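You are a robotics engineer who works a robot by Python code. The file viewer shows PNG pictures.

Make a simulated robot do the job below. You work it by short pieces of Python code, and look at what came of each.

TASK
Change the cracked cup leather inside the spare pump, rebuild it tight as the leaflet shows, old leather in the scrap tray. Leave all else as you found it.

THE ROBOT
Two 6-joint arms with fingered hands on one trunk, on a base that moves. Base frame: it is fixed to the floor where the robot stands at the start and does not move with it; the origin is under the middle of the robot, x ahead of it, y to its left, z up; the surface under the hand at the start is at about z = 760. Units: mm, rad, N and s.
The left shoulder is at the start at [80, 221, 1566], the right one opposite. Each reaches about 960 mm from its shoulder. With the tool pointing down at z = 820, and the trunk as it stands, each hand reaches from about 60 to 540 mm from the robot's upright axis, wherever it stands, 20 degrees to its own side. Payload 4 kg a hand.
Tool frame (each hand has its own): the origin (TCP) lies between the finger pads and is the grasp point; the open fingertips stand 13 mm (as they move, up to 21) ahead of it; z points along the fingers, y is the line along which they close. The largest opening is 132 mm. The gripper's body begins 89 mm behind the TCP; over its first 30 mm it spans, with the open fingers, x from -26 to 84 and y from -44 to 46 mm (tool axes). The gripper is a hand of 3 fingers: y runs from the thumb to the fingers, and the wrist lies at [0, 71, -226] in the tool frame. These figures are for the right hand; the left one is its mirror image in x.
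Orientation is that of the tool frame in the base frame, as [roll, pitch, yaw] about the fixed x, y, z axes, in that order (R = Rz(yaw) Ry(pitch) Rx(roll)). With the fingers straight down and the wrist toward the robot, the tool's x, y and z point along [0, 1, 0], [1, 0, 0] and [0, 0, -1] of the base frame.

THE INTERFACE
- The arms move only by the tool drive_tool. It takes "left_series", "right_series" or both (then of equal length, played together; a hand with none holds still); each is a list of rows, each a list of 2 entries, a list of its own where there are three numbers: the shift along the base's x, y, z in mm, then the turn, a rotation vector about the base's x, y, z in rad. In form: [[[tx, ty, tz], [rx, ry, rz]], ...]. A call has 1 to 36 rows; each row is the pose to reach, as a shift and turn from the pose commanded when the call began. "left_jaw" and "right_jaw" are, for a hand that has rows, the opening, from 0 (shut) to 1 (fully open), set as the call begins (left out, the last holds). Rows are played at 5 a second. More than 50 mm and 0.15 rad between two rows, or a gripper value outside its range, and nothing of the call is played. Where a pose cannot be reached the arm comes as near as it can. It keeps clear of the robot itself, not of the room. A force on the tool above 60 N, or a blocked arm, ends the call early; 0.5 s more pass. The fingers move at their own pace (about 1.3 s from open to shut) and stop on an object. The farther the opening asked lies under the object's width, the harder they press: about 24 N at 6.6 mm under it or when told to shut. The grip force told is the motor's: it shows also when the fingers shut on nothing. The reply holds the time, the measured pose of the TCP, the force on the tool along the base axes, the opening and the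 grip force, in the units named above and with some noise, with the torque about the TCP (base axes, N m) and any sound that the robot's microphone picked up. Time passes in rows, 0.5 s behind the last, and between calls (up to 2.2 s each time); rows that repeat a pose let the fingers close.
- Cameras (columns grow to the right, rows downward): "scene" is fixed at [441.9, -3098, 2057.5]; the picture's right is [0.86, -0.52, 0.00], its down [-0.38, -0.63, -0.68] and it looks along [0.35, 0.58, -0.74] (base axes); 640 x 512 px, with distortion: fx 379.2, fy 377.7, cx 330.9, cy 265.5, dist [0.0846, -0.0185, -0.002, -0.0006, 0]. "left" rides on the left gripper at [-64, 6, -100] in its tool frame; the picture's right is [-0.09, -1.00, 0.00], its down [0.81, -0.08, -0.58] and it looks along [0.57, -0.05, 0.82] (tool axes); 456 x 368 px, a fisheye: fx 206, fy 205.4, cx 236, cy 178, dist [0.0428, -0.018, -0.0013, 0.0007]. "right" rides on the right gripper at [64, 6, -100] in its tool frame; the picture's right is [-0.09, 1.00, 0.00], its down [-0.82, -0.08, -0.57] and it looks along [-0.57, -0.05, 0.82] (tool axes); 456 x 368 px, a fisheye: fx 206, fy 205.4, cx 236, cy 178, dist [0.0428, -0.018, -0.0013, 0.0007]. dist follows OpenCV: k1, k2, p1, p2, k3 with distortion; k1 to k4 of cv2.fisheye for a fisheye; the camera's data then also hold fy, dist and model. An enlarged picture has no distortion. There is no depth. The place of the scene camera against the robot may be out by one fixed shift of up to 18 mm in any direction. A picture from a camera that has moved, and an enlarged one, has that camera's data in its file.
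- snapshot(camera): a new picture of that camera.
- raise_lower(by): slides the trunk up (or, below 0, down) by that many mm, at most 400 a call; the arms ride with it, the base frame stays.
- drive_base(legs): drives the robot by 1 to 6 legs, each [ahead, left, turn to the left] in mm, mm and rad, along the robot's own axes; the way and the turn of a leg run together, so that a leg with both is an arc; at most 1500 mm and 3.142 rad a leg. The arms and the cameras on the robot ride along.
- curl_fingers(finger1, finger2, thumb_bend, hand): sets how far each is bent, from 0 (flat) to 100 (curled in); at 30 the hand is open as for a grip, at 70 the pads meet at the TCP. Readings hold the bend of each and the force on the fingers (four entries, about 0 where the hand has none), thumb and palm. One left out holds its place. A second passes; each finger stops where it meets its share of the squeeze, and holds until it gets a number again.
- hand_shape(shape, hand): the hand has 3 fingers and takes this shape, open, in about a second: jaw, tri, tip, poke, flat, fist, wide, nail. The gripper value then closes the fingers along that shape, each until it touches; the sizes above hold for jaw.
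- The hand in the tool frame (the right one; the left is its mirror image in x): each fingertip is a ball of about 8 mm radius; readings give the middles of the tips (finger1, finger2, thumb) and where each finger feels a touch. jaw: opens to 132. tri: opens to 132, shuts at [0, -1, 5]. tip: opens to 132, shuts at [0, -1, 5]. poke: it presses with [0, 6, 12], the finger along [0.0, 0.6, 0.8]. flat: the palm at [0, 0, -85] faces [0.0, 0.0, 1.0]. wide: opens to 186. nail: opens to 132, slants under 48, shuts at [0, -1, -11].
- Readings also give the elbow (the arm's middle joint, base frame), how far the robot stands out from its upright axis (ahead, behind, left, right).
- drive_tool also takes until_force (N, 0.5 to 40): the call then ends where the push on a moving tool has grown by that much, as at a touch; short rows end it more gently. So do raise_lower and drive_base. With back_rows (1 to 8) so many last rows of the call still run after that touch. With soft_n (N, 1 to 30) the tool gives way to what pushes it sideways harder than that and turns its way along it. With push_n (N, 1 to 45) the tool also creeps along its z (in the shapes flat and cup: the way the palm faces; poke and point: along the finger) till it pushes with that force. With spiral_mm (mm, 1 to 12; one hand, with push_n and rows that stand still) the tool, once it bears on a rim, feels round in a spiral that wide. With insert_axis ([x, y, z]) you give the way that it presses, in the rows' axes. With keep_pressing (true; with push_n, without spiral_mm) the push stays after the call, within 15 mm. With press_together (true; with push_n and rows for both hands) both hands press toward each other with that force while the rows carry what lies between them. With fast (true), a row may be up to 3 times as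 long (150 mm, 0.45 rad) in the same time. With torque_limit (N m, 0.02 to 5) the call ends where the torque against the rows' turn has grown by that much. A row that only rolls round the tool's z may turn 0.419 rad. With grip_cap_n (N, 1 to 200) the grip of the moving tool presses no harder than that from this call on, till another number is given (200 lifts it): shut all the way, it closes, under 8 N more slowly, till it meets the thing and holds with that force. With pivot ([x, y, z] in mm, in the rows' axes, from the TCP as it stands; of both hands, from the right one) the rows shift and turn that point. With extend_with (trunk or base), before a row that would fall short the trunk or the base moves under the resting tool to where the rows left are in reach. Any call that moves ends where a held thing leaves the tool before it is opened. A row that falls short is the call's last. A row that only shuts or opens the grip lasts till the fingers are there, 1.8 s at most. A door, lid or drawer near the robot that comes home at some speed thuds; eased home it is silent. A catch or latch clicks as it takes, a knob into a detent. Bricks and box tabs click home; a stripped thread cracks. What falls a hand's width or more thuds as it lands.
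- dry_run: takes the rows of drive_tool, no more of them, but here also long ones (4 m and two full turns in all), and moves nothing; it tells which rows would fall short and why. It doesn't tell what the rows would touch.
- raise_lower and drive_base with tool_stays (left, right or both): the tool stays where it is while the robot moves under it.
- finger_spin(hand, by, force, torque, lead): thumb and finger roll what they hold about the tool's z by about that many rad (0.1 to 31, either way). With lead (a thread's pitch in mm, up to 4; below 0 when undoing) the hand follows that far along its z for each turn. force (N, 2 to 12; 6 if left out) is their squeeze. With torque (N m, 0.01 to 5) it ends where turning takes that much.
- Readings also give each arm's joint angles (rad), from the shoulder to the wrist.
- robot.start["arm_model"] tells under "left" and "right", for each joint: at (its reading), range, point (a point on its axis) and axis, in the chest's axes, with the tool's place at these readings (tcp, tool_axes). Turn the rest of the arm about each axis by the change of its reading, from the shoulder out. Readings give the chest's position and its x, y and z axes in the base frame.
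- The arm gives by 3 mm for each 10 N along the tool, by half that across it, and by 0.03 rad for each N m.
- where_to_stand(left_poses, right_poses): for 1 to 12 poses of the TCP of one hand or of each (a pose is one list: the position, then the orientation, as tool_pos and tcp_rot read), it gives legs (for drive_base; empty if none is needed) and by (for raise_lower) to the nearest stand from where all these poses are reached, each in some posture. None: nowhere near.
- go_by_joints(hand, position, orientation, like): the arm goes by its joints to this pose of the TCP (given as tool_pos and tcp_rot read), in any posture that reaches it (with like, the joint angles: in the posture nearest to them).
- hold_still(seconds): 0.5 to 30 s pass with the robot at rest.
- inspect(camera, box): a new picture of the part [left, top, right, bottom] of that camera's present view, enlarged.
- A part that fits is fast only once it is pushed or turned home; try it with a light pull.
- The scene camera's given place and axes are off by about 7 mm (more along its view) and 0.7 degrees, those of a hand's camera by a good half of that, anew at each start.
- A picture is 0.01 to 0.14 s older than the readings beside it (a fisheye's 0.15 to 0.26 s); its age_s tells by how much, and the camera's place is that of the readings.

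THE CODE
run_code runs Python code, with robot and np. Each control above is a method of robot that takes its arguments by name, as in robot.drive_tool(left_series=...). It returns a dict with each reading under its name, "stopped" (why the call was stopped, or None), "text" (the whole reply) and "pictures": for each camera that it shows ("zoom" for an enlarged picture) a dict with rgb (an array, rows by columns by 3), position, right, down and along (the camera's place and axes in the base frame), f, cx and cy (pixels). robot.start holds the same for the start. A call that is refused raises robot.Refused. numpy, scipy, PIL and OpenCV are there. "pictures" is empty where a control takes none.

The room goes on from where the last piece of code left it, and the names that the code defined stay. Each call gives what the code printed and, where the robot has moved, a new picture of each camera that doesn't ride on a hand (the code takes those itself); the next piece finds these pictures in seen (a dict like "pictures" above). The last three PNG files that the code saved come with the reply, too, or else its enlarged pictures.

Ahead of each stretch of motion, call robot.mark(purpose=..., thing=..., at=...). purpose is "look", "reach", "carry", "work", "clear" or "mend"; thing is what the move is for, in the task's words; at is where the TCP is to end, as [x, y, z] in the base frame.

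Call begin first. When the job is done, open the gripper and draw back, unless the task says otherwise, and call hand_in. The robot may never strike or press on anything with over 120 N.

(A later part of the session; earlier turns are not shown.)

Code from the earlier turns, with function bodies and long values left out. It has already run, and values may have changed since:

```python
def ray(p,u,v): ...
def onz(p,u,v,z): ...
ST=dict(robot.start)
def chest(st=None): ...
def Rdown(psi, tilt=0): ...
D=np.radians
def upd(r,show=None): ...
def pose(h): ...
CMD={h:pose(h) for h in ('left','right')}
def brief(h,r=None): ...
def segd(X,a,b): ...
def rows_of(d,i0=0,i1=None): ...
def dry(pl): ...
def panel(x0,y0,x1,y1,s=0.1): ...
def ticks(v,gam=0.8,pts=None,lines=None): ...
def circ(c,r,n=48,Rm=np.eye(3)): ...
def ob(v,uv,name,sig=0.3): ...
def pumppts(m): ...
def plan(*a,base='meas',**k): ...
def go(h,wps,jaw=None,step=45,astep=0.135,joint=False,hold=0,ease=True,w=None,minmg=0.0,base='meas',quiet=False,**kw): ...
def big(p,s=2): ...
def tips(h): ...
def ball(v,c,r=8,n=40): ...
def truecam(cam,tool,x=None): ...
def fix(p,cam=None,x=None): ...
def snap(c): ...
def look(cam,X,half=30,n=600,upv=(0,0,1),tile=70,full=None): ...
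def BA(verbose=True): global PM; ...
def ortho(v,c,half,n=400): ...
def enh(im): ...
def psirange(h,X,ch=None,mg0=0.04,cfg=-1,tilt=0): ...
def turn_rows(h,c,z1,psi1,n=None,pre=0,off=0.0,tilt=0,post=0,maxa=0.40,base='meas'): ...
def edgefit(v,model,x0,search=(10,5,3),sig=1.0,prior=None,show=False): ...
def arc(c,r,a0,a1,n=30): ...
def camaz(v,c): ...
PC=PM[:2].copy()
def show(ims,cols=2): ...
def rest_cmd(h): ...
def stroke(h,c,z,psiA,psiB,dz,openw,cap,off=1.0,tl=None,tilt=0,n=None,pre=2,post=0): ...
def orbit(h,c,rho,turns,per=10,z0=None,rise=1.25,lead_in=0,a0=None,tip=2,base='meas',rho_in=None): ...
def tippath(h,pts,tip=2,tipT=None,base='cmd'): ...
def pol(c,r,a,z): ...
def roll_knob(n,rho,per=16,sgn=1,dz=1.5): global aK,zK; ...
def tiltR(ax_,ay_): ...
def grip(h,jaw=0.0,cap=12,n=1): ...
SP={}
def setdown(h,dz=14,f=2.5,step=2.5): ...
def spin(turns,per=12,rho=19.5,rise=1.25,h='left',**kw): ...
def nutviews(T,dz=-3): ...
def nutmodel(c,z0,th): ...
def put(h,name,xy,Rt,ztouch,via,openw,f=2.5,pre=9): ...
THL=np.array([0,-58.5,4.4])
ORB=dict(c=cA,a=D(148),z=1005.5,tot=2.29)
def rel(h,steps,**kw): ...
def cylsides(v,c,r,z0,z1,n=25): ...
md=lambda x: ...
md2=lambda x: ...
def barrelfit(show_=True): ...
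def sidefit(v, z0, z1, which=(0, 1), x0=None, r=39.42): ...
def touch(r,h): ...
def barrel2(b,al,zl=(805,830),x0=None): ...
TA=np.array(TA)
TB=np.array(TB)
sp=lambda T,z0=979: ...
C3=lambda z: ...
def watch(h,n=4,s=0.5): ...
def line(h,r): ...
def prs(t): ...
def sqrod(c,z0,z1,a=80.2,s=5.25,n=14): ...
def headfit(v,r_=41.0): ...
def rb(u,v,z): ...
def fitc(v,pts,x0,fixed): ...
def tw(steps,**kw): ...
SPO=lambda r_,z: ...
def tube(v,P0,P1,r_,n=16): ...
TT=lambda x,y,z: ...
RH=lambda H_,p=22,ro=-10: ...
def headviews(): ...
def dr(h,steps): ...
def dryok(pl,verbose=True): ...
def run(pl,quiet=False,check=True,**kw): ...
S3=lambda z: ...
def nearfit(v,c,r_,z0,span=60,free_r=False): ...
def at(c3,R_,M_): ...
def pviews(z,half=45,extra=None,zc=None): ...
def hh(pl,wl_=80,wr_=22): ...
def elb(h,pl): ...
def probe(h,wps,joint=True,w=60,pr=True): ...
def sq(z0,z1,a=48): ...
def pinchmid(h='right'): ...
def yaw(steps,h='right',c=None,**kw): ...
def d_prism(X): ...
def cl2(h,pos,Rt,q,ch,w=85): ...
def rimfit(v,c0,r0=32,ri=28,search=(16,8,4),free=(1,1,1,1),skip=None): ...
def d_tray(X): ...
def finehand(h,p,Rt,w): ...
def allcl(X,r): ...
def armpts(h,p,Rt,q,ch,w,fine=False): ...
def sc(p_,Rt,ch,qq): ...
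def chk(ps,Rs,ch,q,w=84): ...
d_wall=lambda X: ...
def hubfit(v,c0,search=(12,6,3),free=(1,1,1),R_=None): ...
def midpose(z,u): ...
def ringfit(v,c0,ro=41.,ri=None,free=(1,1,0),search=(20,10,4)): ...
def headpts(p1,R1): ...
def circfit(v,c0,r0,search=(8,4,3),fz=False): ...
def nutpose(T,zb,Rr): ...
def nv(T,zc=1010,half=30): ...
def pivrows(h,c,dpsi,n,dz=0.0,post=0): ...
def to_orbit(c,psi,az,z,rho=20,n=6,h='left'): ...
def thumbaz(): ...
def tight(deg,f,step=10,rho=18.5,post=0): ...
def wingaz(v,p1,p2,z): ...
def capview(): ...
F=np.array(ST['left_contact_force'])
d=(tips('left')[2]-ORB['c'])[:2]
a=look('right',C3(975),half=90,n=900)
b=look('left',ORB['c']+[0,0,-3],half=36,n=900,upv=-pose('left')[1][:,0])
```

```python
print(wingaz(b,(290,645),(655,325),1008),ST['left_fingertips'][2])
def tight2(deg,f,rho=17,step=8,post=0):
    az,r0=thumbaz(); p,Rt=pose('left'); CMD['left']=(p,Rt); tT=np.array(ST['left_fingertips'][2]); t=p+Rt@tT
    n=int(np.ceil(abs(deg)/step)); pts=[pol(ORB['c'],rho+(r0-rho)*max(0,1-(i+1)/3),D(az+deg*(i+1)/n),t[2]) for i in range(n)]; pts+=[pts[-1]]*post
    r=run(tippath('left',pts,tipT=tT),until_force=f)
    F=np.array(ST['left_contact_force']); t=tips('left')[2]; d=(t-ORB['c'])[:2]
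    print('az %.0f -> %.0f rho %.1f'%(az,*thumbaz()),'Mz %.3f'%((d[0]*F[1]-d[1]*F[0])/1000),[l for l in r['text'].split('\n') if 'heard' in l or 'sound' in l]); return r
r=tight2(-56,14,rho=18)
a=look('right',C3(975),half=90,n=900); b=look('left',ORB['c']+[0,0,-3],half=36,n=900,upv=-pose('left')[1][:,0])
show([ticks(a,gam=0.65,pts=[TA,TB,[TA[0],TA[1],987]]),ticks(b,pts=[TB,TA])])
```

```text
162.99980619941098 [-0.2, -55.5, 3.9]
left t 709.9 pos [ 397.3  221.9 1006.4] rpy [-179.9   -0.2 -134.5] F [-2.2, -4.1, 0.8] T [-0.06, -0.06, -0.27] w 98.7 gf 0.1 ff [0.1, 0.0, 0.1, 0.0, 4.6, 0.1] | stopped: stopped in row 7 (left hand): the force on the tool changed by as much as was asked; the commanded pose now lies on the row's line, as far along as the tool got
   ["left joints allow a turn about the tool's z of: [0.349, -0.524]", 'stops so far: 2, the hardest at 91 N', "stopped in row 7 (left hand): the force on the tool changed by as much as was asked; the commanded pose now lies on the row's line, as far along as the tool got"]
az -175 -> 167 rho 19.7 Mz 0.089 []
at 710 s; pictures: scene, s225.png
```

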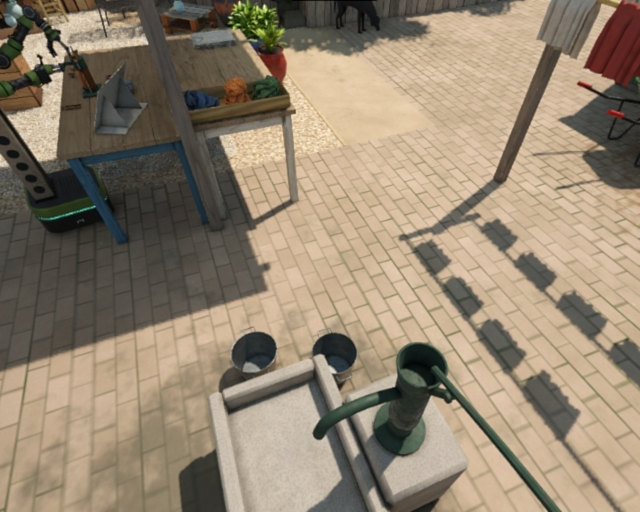

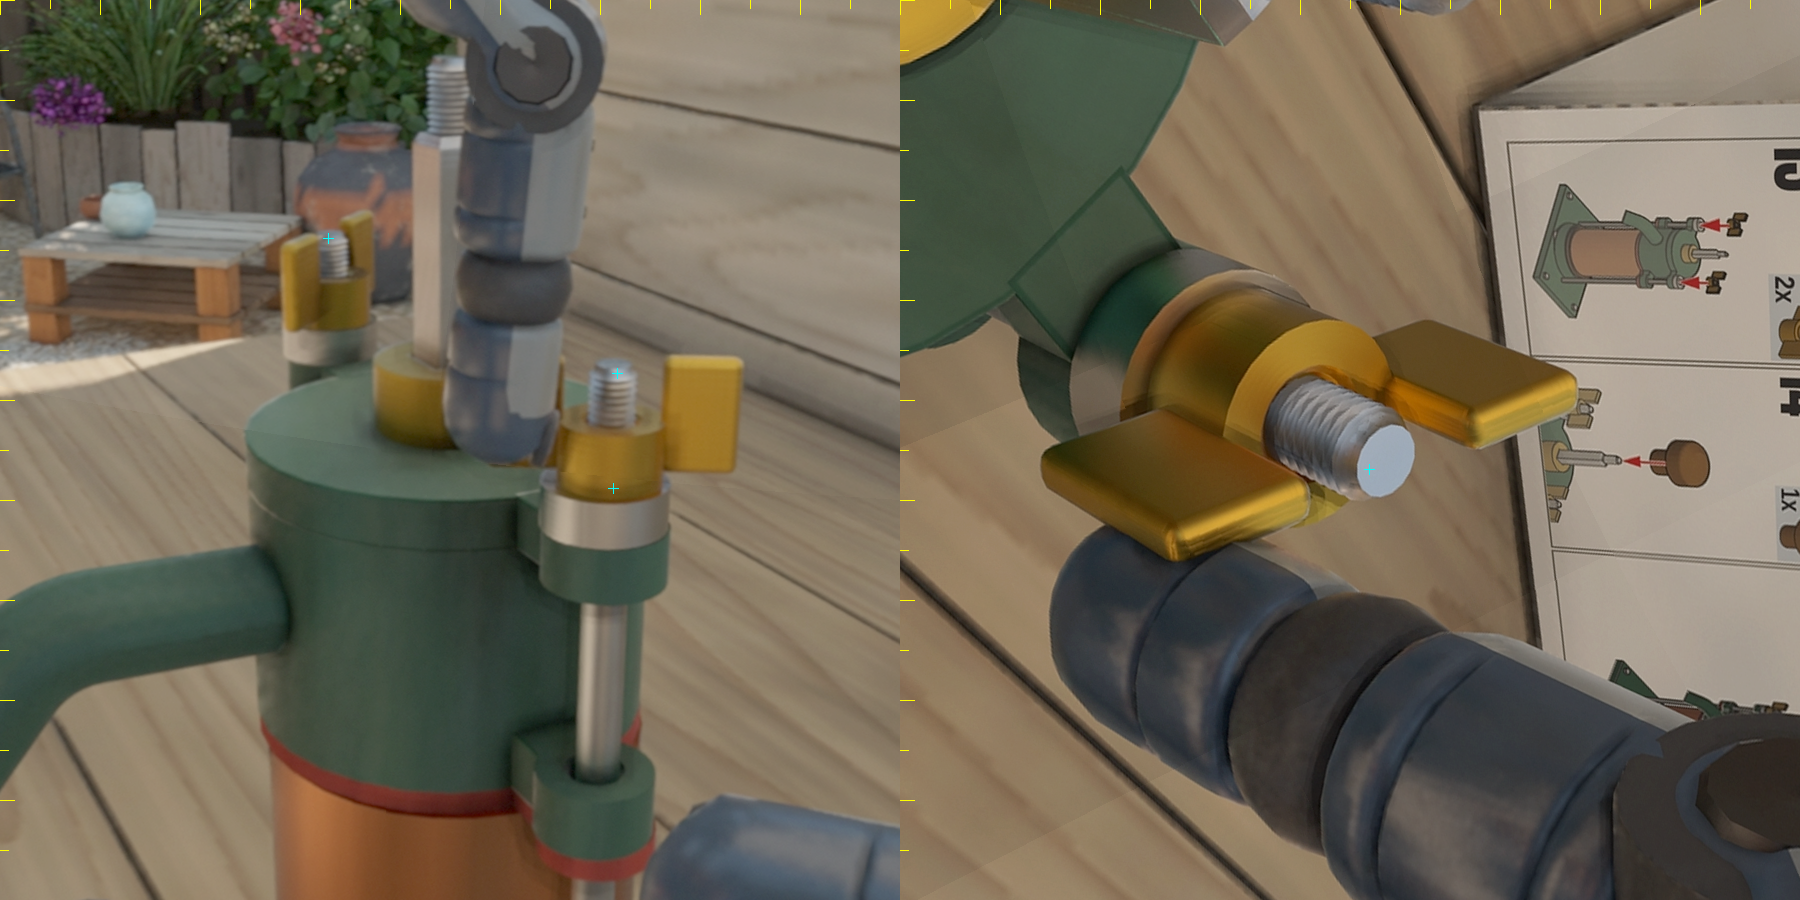

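```python
WA=wingaz(b,(280,548),(672,380),1008); print('wing A',WA)
ORB.update(c=np.array([477.2,290.5,1007.]))
p,Rt=pose('left'); R2=Rdown(D(147)); tT=THL
def tw(X,Rr,*a): return (np.array(X,float)-Rr@tT,Rr,*a)
t0=tips('left')[2]
tB=pol(ORB['c'],19.5,D(266),1002.0)
wps=[tw(t0+[-5,-5,3],Rt,5),tw([425,195,1022],Rdown(D(139)),15),tw([428,250,1024],Rdown(D(144)),20),tw([tB[0],tB[1],1023],R2,8),tw(tB,R2)]
robot.mark(purpose='reach',thing='left wing nut',at=list(wps[-1][0]))
pl=plan(left=wps,w=100,step=22,hold=1)
for p_,R_ in zip(pl['left']['P'],pl['left']['R']):
    X,rr=finehand('left',p_,R_,100); print((p_+R_@tT).round(0),'rod %.1f'%(segd(X,C3(760),C3(1045))-rr-7.5).min())
print(dryok(pl))
```

```text
wing A 139.66024123856036
left rows 9 min margin 0.10@1 max dq 0.07 q [ 0.4  -0.03  0.    2.28  0.58 -1.78  2.42] {'pump': 22, 'rod': 10, 'rodA': 7, 'rodB': 0, 'spout': 48, 'nutB': -10}
[ 432.  180. 1009.] rod 44.7
[ 426.  198. 1021.] rod 34.9
[ 426.  221. 1023.] rod 22.1
[ 431.  244. 1024.] rod 16.1
[ 448.  259. 1024.] rod 10.0
[ 468.  268. 1023.] rod 13.8
[ 476.  271. 1011.] rod 16.9
[ 476.  271. 1002.] rod 16.5
[ 476.  271. 1002.] rod 16.5
True
at 710 s; pictures: scene
```

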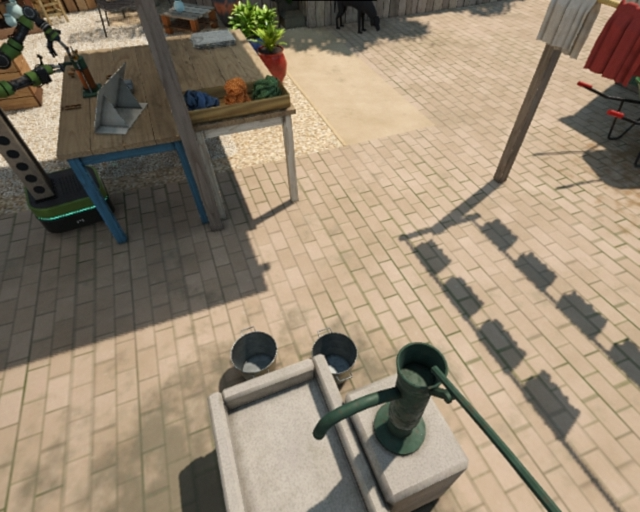

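```python
tB=pol(ORB['c'],20,D(270),1002.0)
wps=[tw(t0+[-7,-5,4],Rt,5),tw([423,195,1023],Rdown(D(139)),15),tw([424,256,1024],Rdown(D(144)),20),tw([tB[0],tB[1],1024],R2,6),tw(tB,R2)]
r=go('left',wps,step=24,hold=1,w=100); print(thumbaz())
a,b=nutviews(TB)
```

```text
left rows 9 min margin 0.10@1 max dq 0.08 q [ 0.4  -0.03  0.    2.28  0.57 -1.77  2.43] {'pump': 22, 'rod': 13, 'rodA': 9, 'rodB': 0, 'spout': 49, 'nutB': -10}
left t 712.1 pos [ 429.4  303.3 1005.5] rpy [-180.    -0.2 -122. ] F [-0.4, 0.6, -0.7] T [0.0, -0.02, -0.02] w 100.3 gf 0.1 ff [0.0, 0.1, 0.0, 0.1, 0.1, 0.1] | stopped: None
   ["left joints allow a turn about the tool's z of: [0.349, -0.524]", 'stops so far: 2, the hardest at 91 N']
(np.float64(-80.85109059351751), np.float64(18.362507381004065))
at 712 s; pictures: scene, s226.png
```

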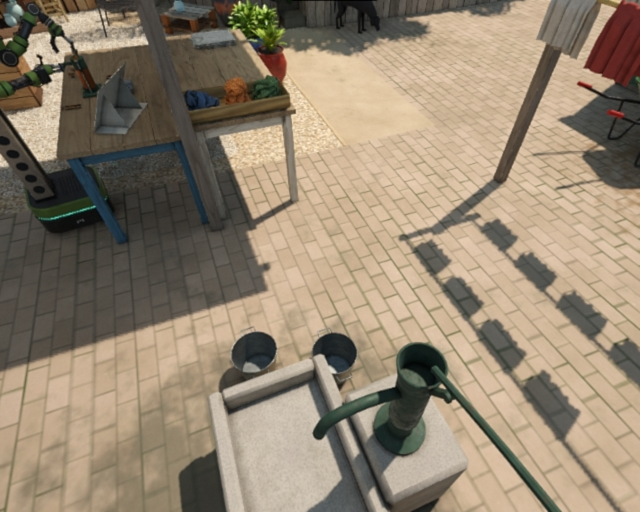

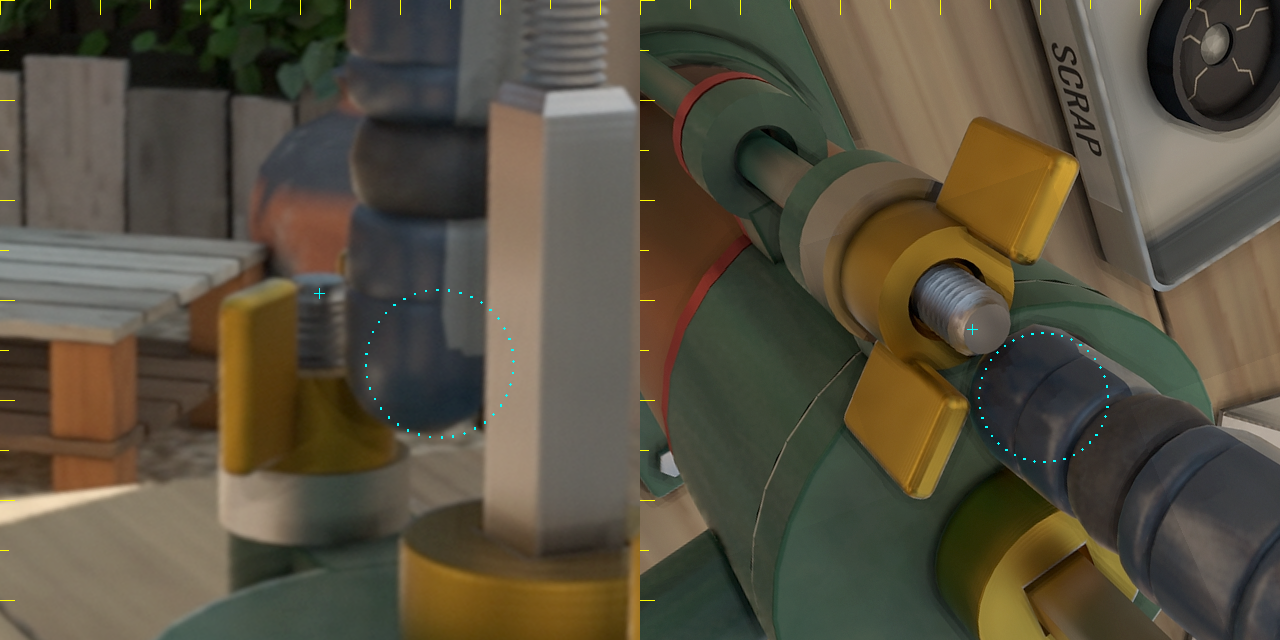

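```python
robot.mark(purpose='work',thing='left wing nut',at=list(pol(ORB['c'],18,D(170),1001)-pose('left')[1]@THL))
print(wingaz(b,(278,490),(428,160),1008))
p,Rt=pose('left'); CMD['left']=(p,Rt); tT=np.array(ST['left_fingertips'][2]); t=p+Rt@tT
azs=np.arange(265,120,-11.); pts=[pol(ORB['c'],np.interp(az,[170,225],[15,17.8]),D(az),t[2]) for az in azs]
r=run(tippath('left',pts,tipT=tT),until_force=17)
F=np.array(ST['left_contact_force']); d=(tips('left')[2]-ORB['c'])[:2]; print(thumbaz(),'Mz %.3f'%((d[0]*F[1]-d[1]*F[0])/1000),[l for l in r['text'].split('\n') if 'heard' in l or 'sound' in l])
a,b=capview()
```

```text
-149.45601468238598
left t 714.7 pos [ 412.9  315.1 1005.2] rpy [ 179.9   -0.3 -124.2] F [7.6, -11.0, 0.4] T [-0.06, -0.04, -0.29] w 100.7 gf 0.0 ff [0.0, 0.1, 0.1, 0.0, 11.6, 0.0] | stopped: stopped in row 11 (left hand): the force on the tool changed by as much as was asked; the commanded pose now lies on the row's line, as far along as the tool got
   ["left joints allow a turn about the tool's z of: [0.349, -0.698]", 'stops so far: 2, the hardest at 91 N', "stopped in row 11 (left hand): the force on the tool changed by as much as was asked; the commanded pose now lies on the row's line, as far along as the tool got"]
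(np.float64(-143.1337418571767), np.float64(17.30828900689865)) Mz 0.231 []
at 715 s; pictures: scene, s227.png
```

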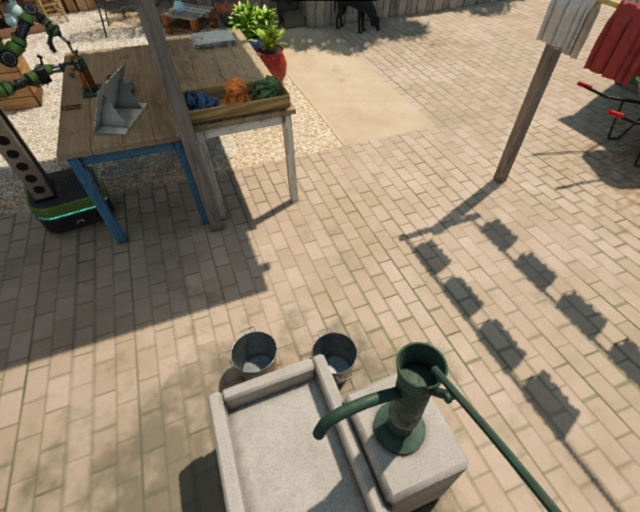

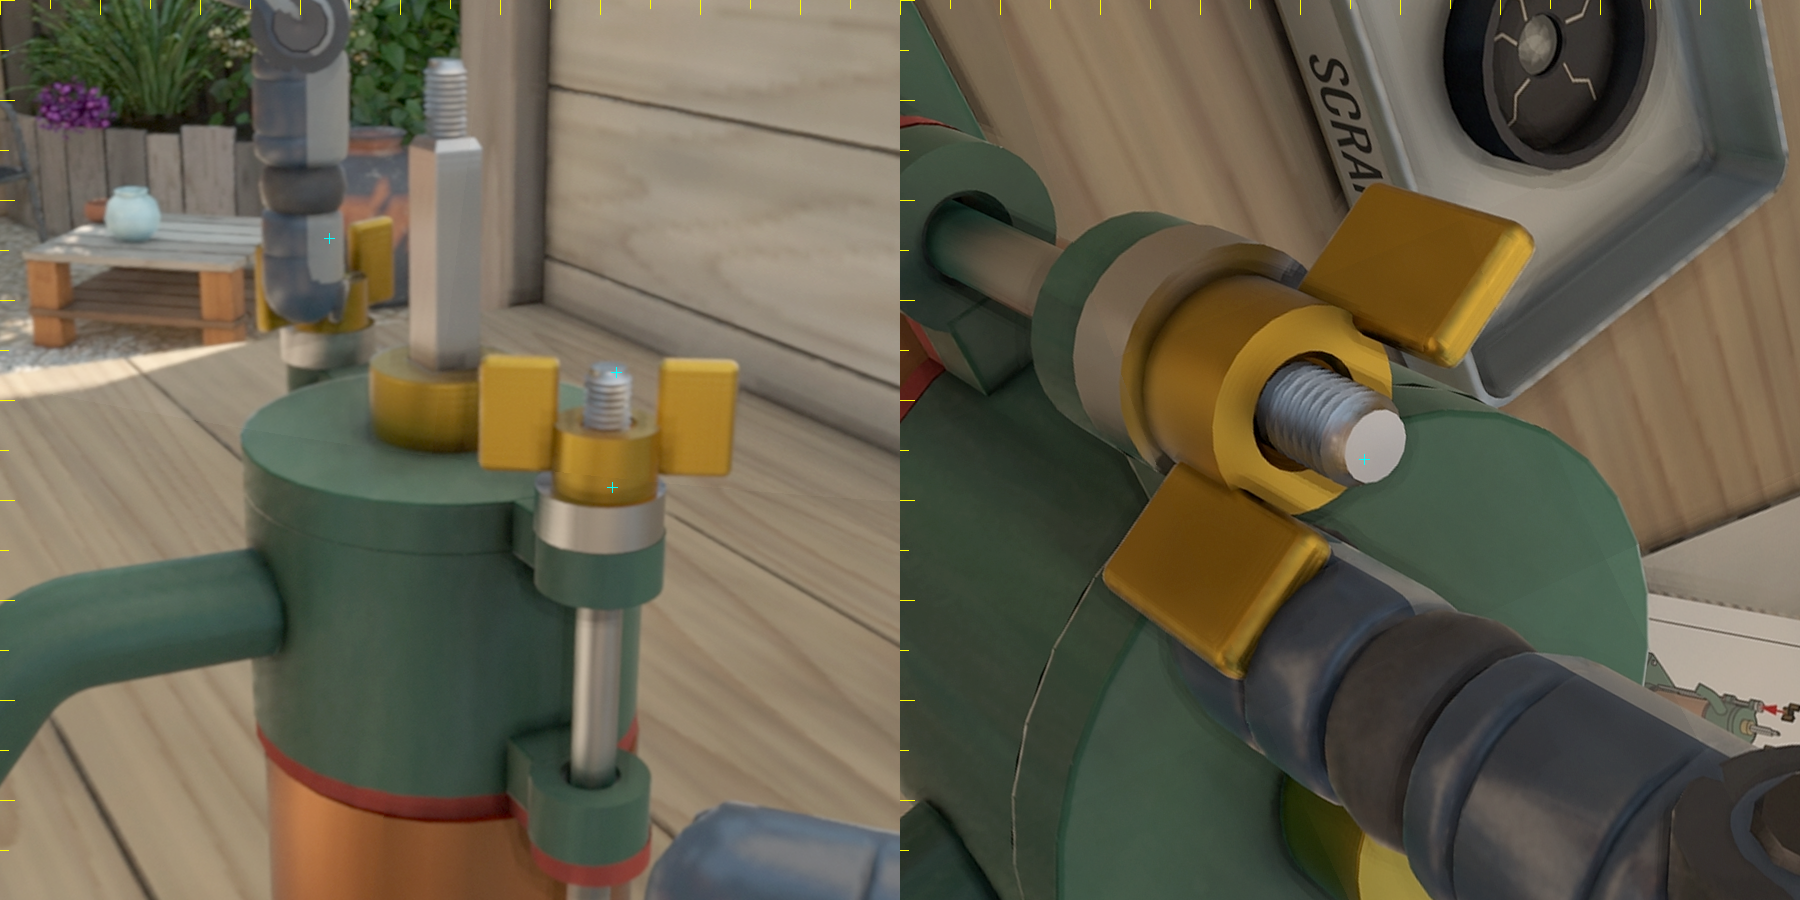

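```python
WB=wingaz(b,(335,665),(622,235),1008); print('wing B',WB)
p,Rt=pose('left'); pk,Rk=SP['knob']; print(pk,Rk[:,1])
wps=[(p+[3,-5,6],Rt,3),(p+[2,-4,34],Rt,12),([398,400,1020],Rdown(D(155)),60),(pk+[0,-8,90],Rk,40),(pk+[0,0,30],Rk,10),(pk+[0,0,0.5],Rk)]
pl,ok=probe('left',wps,joint=False,w=90); print(np.array(pl['left']['P']).round(0))
```

```text
wing B -167.78370195746928
[393.  541.7 791.2] [-0.97  0.26 -0.01]
  ok 11 {'pump': 43, 'rod': 24, 'rodA': 86, 'rodB': 10, 'knob': 22, 'head': 498, 'piston': 336, 'spout': 66, 'nutB': 0, 'table': 17, 'leaflet': 406} 0.12
[[ 415.  311. 1026.]
 [ 409.  343. 1032.]
 [ 402.  382. 1021.]
 [ 398.  417. 1001.]
 [ 396.  446.  972.]
 [ 395.  475.  942.]
 [ 394.  503.  913.]
 [ 393.  529.  881.]
 [ 393.  539.  841.]
 [ 393.  542.  808.]
 [ 393.  542.  792.]]
at 715 s; pictures: scene
```

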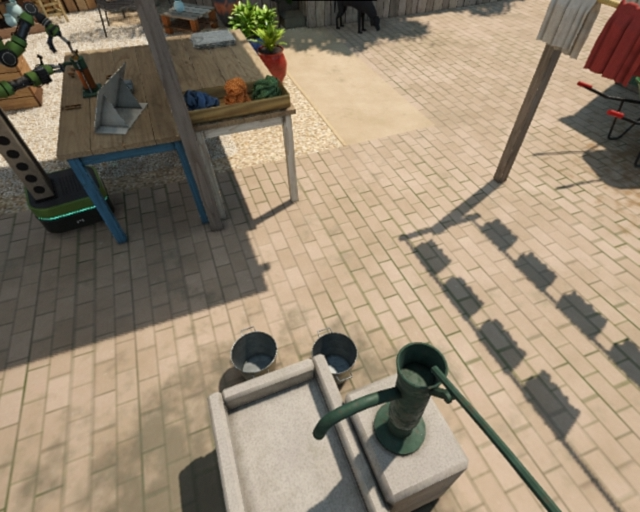

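```python
robot.mark(purpose='reach',thing='knob',at=list(pk))
L=pl['left']; L['P']=[p+[3,-5,5],p+[3,-5,25]]+[np.array([409,340,1034.])]+L['P'][2:-1]+[pk+[0,0,5],pk+[0,0,0.3],pk+[0,0,0.3],pk+[0,0,0.3]]; L['R']=[Rt,Rt,L['R'][1]]+L['R'][2:-1]+[Rk]*4
r=run(pl)
Xk=np.array([pk[0],pk[1],795.])
b=look('left',Xk,half=65,n=800,upv=-pose('left')[1][:,0]); a=look('right',Xk+[0,0,-15],half=65,n=800)
show([ticks(a,pts=[Xk]),ticks(b,pts=[Xk],lines=[ball(b,t) for t in tips('left')])]); print(tips('left'))
```

```text
left t 718.6 pos [392.4 542.3 792.5] rpy [-179.8   -0.1 -104.5] F [1.0, -0.1, -0.2] T [0.0, -0.02, 0.02] w 100.3 gf 0.1 ff [0.0, 0.0, 0.1, 0.0, 0.1, 0.0] | stopped: None
   ["left joints allow a turn about the tool's z of: [1.222, -0.873]", 'stops so far: 2, the hardest at 91 N']
[[338.69 568.59 787.48]
 [332.53 545.18 786.9 ]
 [449.65 527.17 788.61]]
at 719 s; pictures: scene, s228.png
```

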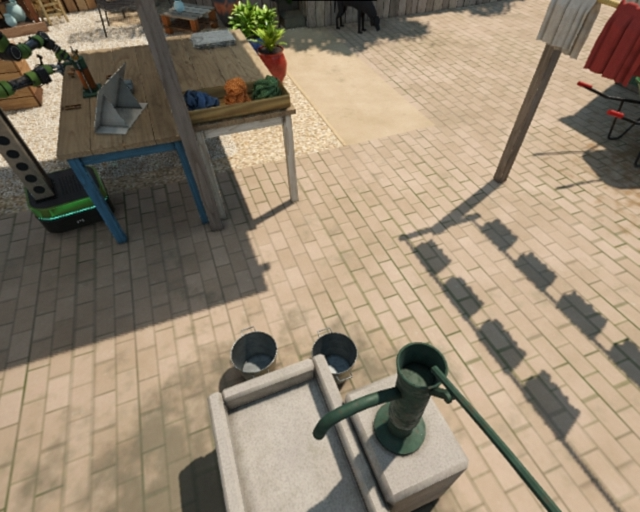

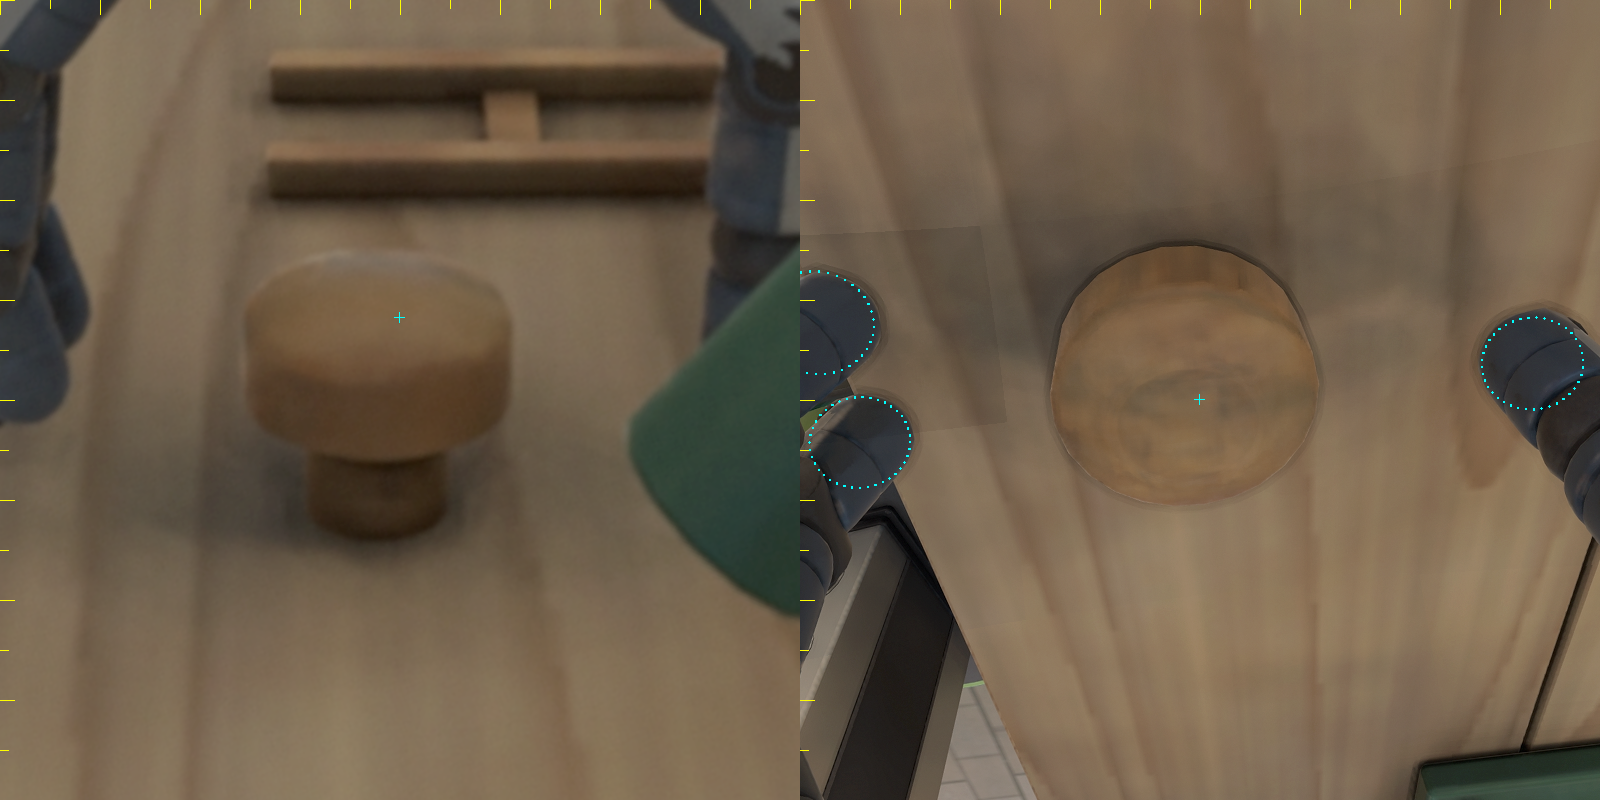

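```python
f=fix(b); fa=fix(a)
for z in (788,791,794): print(z,onz(f,385,388,z),np.linalg.norm(onz(f,251,388,z)-onz(f,519,388,z)))
print('low rim',onz(f,385,245,776),onz(f,385,245,779))
kc=onz(f,385,388,791)
dirn=(kc[:2]-fa['position'][:2]); dirn/=np.linalg.norm(dirn)
def zat(u,v,xy):
    o,d=ray(fa,u,v); s=((np.array(xy)-o[:2])@dirn)/(d[:2]@dirn); return (o+s*d)[2]
print('neck bottom',zat(378,539,kc[:2]-11*dirn),'head bottom',zat(378,460,kc[:2]-21*dirn),'side top',zat(378,385,kc[:2]-21.7*dirn),'far top',zat(378,250,kc[:2]+17*dirn))
p,Rt=pose('left'); print(Rt.T@(kc-p))
```

```text
788 [390.49 539.94 788.  ] 46.32073148875185
791 [390.87 541.94 791.  ] 44.92941256060442
794 [391.25 543.93 794.  ] 43.53809363245693
low rim [396.69 560.11 776.  ] [396.87 561.35 779.  ]
neck bottom 760.34522585132 head bottom 780.8188392741441 side top 794.6561379737337 far top 798.787990301951
[0.74 1.4  1.5 ]
at 719 s; pictures: none, as the robot has not moved
```

```python
r=rel('left',[[0,1.0,0]]*3,left_jaw=0.0,grip_cap_n=12); print(ST['left_fingertips'])
b=look('left',Xk,half=45,n=800,upv=-pose('left')[1][:,0]); a=look('right',Xk+[0,0,-15],half=45,n=800)
show([ticks(a,pts=[Xk]),ticks(b,pts=[Xk],lines=[ball(b,t) for t in tips('left')])]); print(tips('left'))
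cp,cR=chest()
for dz in (0,60,100,146,165):
    ch=(cp+[0,0,dz],cR); print(dz,psirange('left',np.array([467,234,1075.]),ch),psirange('left',np.array([467,234,1090.]),ch))
```

```text
left t 719.7 pos [393.2 543.3 793.7] rpy [-179.7   -0.1 -104.5] F [-0.4, -0.1, -0.4] T [0.0, 0.0, 0.0] w 72.0 gf 0.0 ff [0.0, 0.0, 0.0, 0.0, 0.1, 0.0] | stopped: None
   ["left joints allow a turn about the tool's z of: [1.222, -0.873]", 'stops so far: 2, the hardest at 91 N']
   ['left_mean force: [-0.1, -0.13, 0.22]']
[[-12.1, 44.4, 4.7], [12.2, 45.0, 4.6], [-0.4, -45.1, 4.7]]
[[353.27 566.13 788.74]
 [346.6  542.75 788.86]
 [436.99 532.38 789.25]]
0 [[-162, -129], [135, 168]] [[-162, -135], [141, 165]]
60 [[-165, -111], [117, 171]] [[-165, -114], [120, 168]]
100 [[-165, -102], [105, 171]] [[-165, -105], [111, 171]]
146 [[-168, -93], [96, 171]] [[-168, -96], [99, 171]]
165 [[-168, -90], [93, 171]] [[-168, -93], [96, 171]]
at 721 s; pictures: scene, s229.png
```

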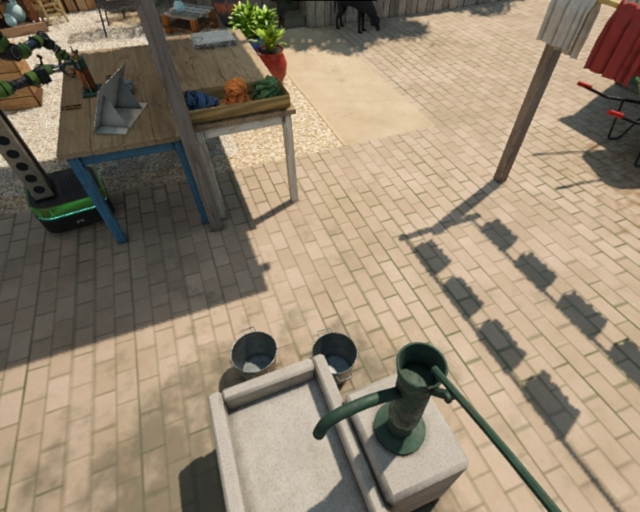

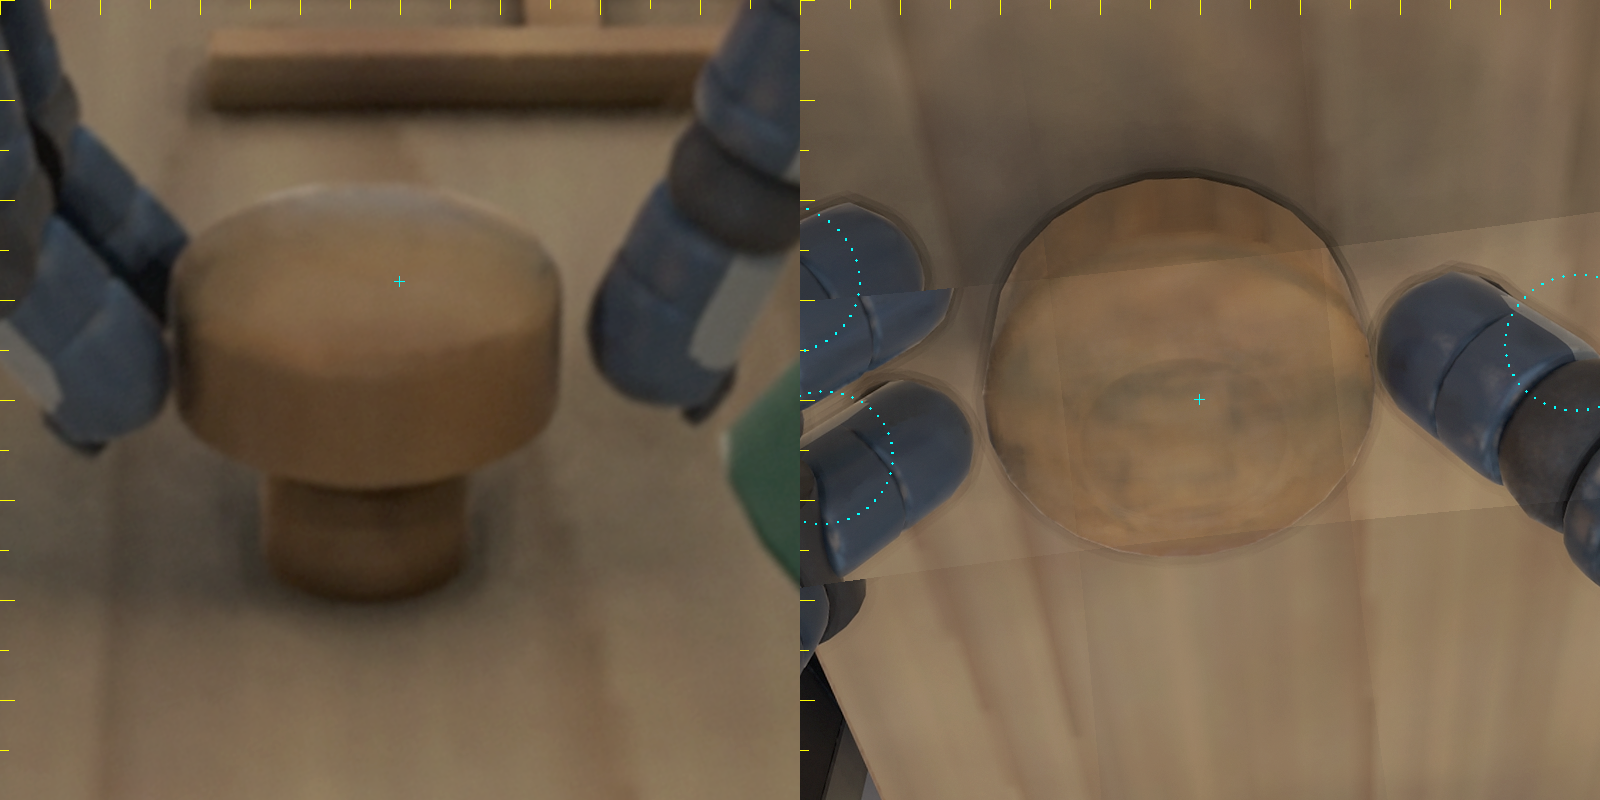

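```python
r=upd(robot.hold_still(seconds=0.5)); brief('left',r); print(ST['left_fingertips'])
b=look('left',Xk,half=45,n=800,upv=-pose('left')[1][:,0]); a=look('right',Xk+[0,0,-15],half=45,n=800)
show([ticks(a,pts=[Xk]),ticks(b,pts=[Xk],lines=[ball(b,t) for t in tips('left')])]); print(tips('left'))
```

```text
left t 721.4 pos [393.2 543.3 793.6] rpy [-179.8   -0.1 -104.5] F [-0.8, -0.4, 0.5] T [0.01, 0.0, -0.01] w 36.4 gf 10.8 ff [3.4, 4.6, 0.1, 0.0, 8.2, 0.1] | stopped: None
   ['stops so far: 2, the hardest at 91 N']
[[-11.3, 26.5, 5.3], [12.6, 26.4, 4.6], [-0.8, -26.4, 4.5]]
[[370.39 560.87 788.19]
 [364.5  537.71 788.92]
 [418.97 537.45 789.19]]
at 721 s; pictures: scene, s230.png
```

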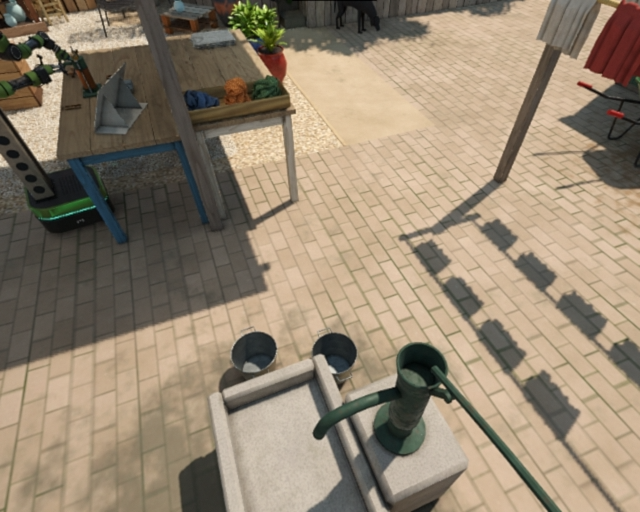

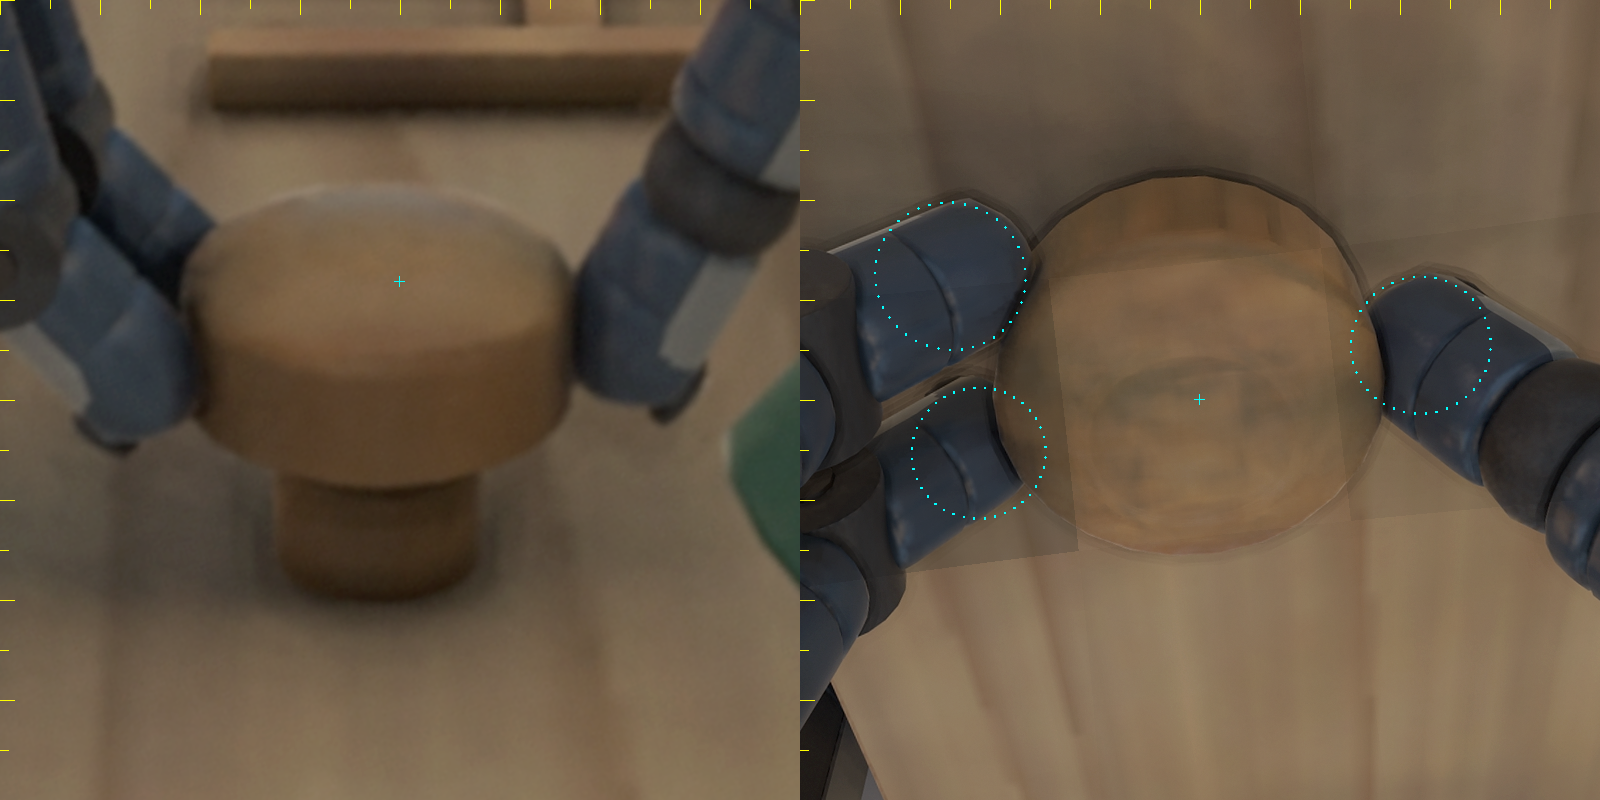

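```python
p,Rt=pose('left'); Xn=onz(fix(b),390,397,794); KN=Rt.T@(np.array([Xn[0],Xn[1],760.3])-p); print(Xn,KN)  # knob bottom centre in tool frame
robot.mark(purpose='carry',thing='knob',at=[PC[0]+1.5,PC[1]-0.5,1076.0])
r=upd(robot.raise_lower(by=146,tool_stays='right')); brief('left',r); brief('right',r); print(ST['chest position'])
CMD['left']=pose('left'); CMD['right']=pose('right')
RK=Rdown(D(166))
def knobpose(zb,Rr,c=None): 
    c=PC if c is None else c
    return np.array([c[0],c[1],zb])-Rr@KN
ph=knobpose(1057,RK); print(ph)
p,Rt=pose('left')
wps=[([420,400,1085],RK,60),([ph[0]-5,ph[1]+50,ph[2]+8],RK,30),(ph,RK)]
pl,ok=probe('left',wps,joint=False,w=36); print(np.array(pl['left']['P']).round(0))
```

```text
[391.92 541.64 794.  ] [ 1.9   0.94 33.3 ]
left t 724.2 pos [392.2 544.2 936.6] rpy [-179.8   -0.1 -104.5] F [-1.0, 0.4, -0.3] T [0.0, -0.02, -0.01] w 35.4 gf 12.3 ff [4.8, 5.8, 0.1, 0.0, 10.7, 0.0] | stopped: None
   ['stops so far: 2, the hardest at 91 N']
right t 724.2 pos [ 349.    83.1 1000.6] rpy [178.5 -82.   49.5] F [0.0, 0.0, 1.0] T [-0.02, -0.01, -0.01] w 29.5 gf 0.1 ff [0.0, 0.0, 0.0, 0.1, 0.0, 0.0] | stopped: None
   ['stops so far: 2, the hardest at 91 N']
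[-0.2, -1.2, 1565.0]
[ 468.24  235.51 1090.3 ]
  ok 10 {'pump': 97, 'rod': 28, 'rodA': 82, 'rodB': 74, 'knob': 139, 'head': 504, 'piston': 360, 'spout': 114, 'nutB': 64, 'table': 179, 'leaflet': 381} 0.17
[[ 395.  528.  953.]
 [ 401.  498.  984.]
 [ 407.  468. 1015.]
 [ 413.  438. 1045.]
 [ 421.  405. 1071.]
 [ 433.  367. 1087.]
 [ 448.  327. 1093.]
 [ 461.  286. 1097.]
 [ 467.  252. 1093.]
 [ 468.  236. 1090.]]
at 724 s; pictures: scene
```

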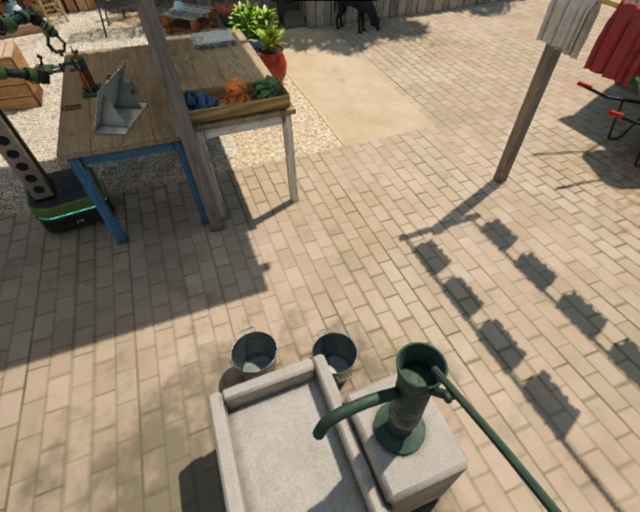

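```python
KN[0]=1.0; ph=knobpose(1057,RK)
wps=[([420,400,1085],RK,60),([ph[0]-5,ph[1]+50,ph[2]+8],RK,30),(ph,RK)]
r=go('left',wps,hold=3)
def kv(zc=1058,half=38):
    p,Rt=pose('left'); Xb=p+Rt@KN; X=C3(zc)
    a=look('right',X,half=half,n=800); b=look('left',C3(1050),half=44,n=800)
    show([ticks(a,pts=[C3(1051.3),Xb]),ticks(b,pts=[C3(994),Xb+[0,0,33.7]])]); print('knob bottom',Xb); return a,b
a,b=kv()
```

```text
left rows 13 min margin 0.17@9 max dq 0.15 q [ 0.11 -0.09  0.    2.14  0.23 -1.4   2.83] {'rod': 28}
left t 727.7 pos [ 468.2  234.6 1090.7] rpy [-179.8   -0.2 -103.9] F [0.9, -0.5, -0.5] T [0.02, 0.01, 0.0] w 35.4 gf 11.8 ff [5.3, 5.7, 0.1, 0.0, 11.0, 0.0] | stopped: None
   ["left joints allow a turn about the tool's z of: [1.222, 0.0]", 'stops so far: 2, the hardest at 91 N']
knob bottom [ 467.14  233.73 1057.4 ]
at 728 s; pictures: scene, s231.png
```

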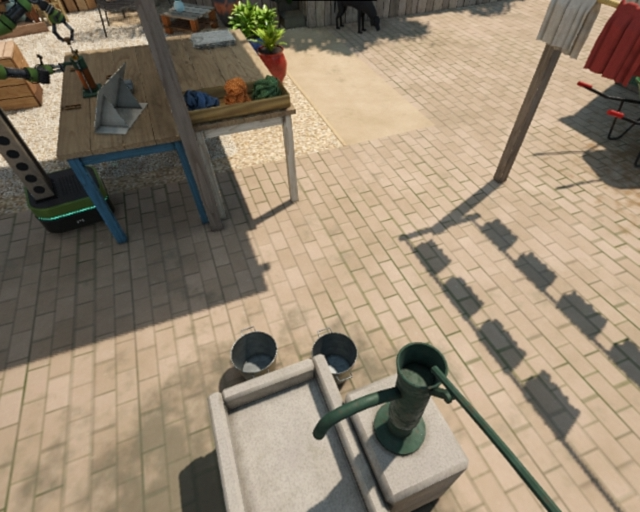

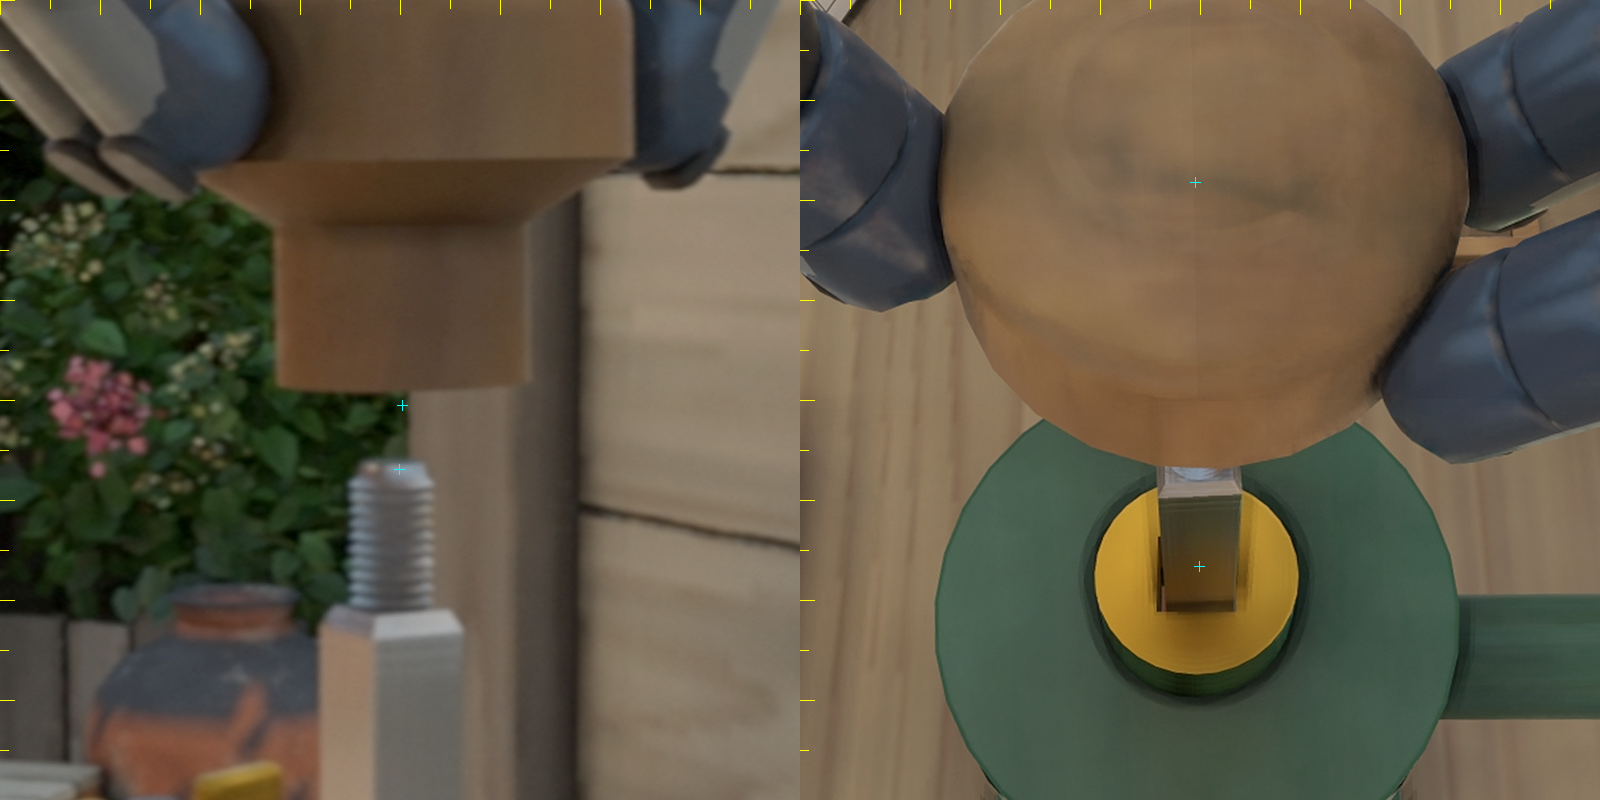

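```python
f=fix(b); fa=fix(a); e=f['position'][:2]-PC; e/=np.linalg.norm(e)
print('knob rim',onz(f,404,467,1078.1)[:2]-21.6*e,'top',onz(f,404,195,1091.1)[:2])
print('rod face',onz(f,400,497,1036)[:2]-5.0*e,'rod at bush',onz(f,398,611,994)[:2]-5.0*e,'bush',onz(f,397,580,994)[:2], 'w',np.linalg.norm(onz(f,358,497,1036)-onz(f,442,497,1036)))
# right view: bearing lines
for nm,u,v in (('neck',403.5,385),('rodtop',392,470)):
    o,d=ray(fa,u,v); s=np.linalg.norm(PC-o[:2])/np.linalg.norm(d[:2]); print(nm,o+s*d)
print('neck width',np.linalg.norm(ray(fa,277,380)[1]-ray(fa,530,380)[1])*np.linalg.norm(C3(1058)-fa['position']))
```

```text
knob rim [466.2  232.42] top [466.69 235.08]
rod face [466.94 234.79] rod at bush [467.35 235.6 ] bush [467.55 235.88] w 9.854058825154256
neck [ 467.2   233.63 1059.36]
rodtop [ 466.33  234.31 1051.25]
neck width 24.016433306027825
at 728 s; pictures: none, as the robot has not moved
```

```python
d=[0.2,1.9]
r=rel('left',[[d[0],d[1],-0.5],[d[0],d[1],-1.5]]+[[d[0],d[1],-1.5-2.7*(i+1)] for i in range(7)],until_force=3)
a,b=kv(1052)
```

```text
left t 730.2 pos [ 468.3  236.2 1076.8] rpy [-179.8   -0.2 -104. ] F [0.4, 0.6, 0.3] T [0.01, 0.01, 0.02] w 35.5 gf 12.1 ff [5.4, 5.8, 0.1, 0.1, 11.9, 0.1] | stopped: stopped in row 9 (left hand): the force on the tool changed by as much as was asked; the commanded pose now lies on the row's line, as far along as the tool got
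   ["left joints allow a turn about the tool's z of: [1.222, -0.175]", 'stops so far: 2, the hardest at 91 N', "stopped in row 9 (left hand): the force on the tool changed by as much as was asked; the commanded pose now lies on the row's line, as far along as the tool got"]
knob bottom [ 467.23  235.33 1043.5 ]
at 730 s; pictures: scene, s232.png
```

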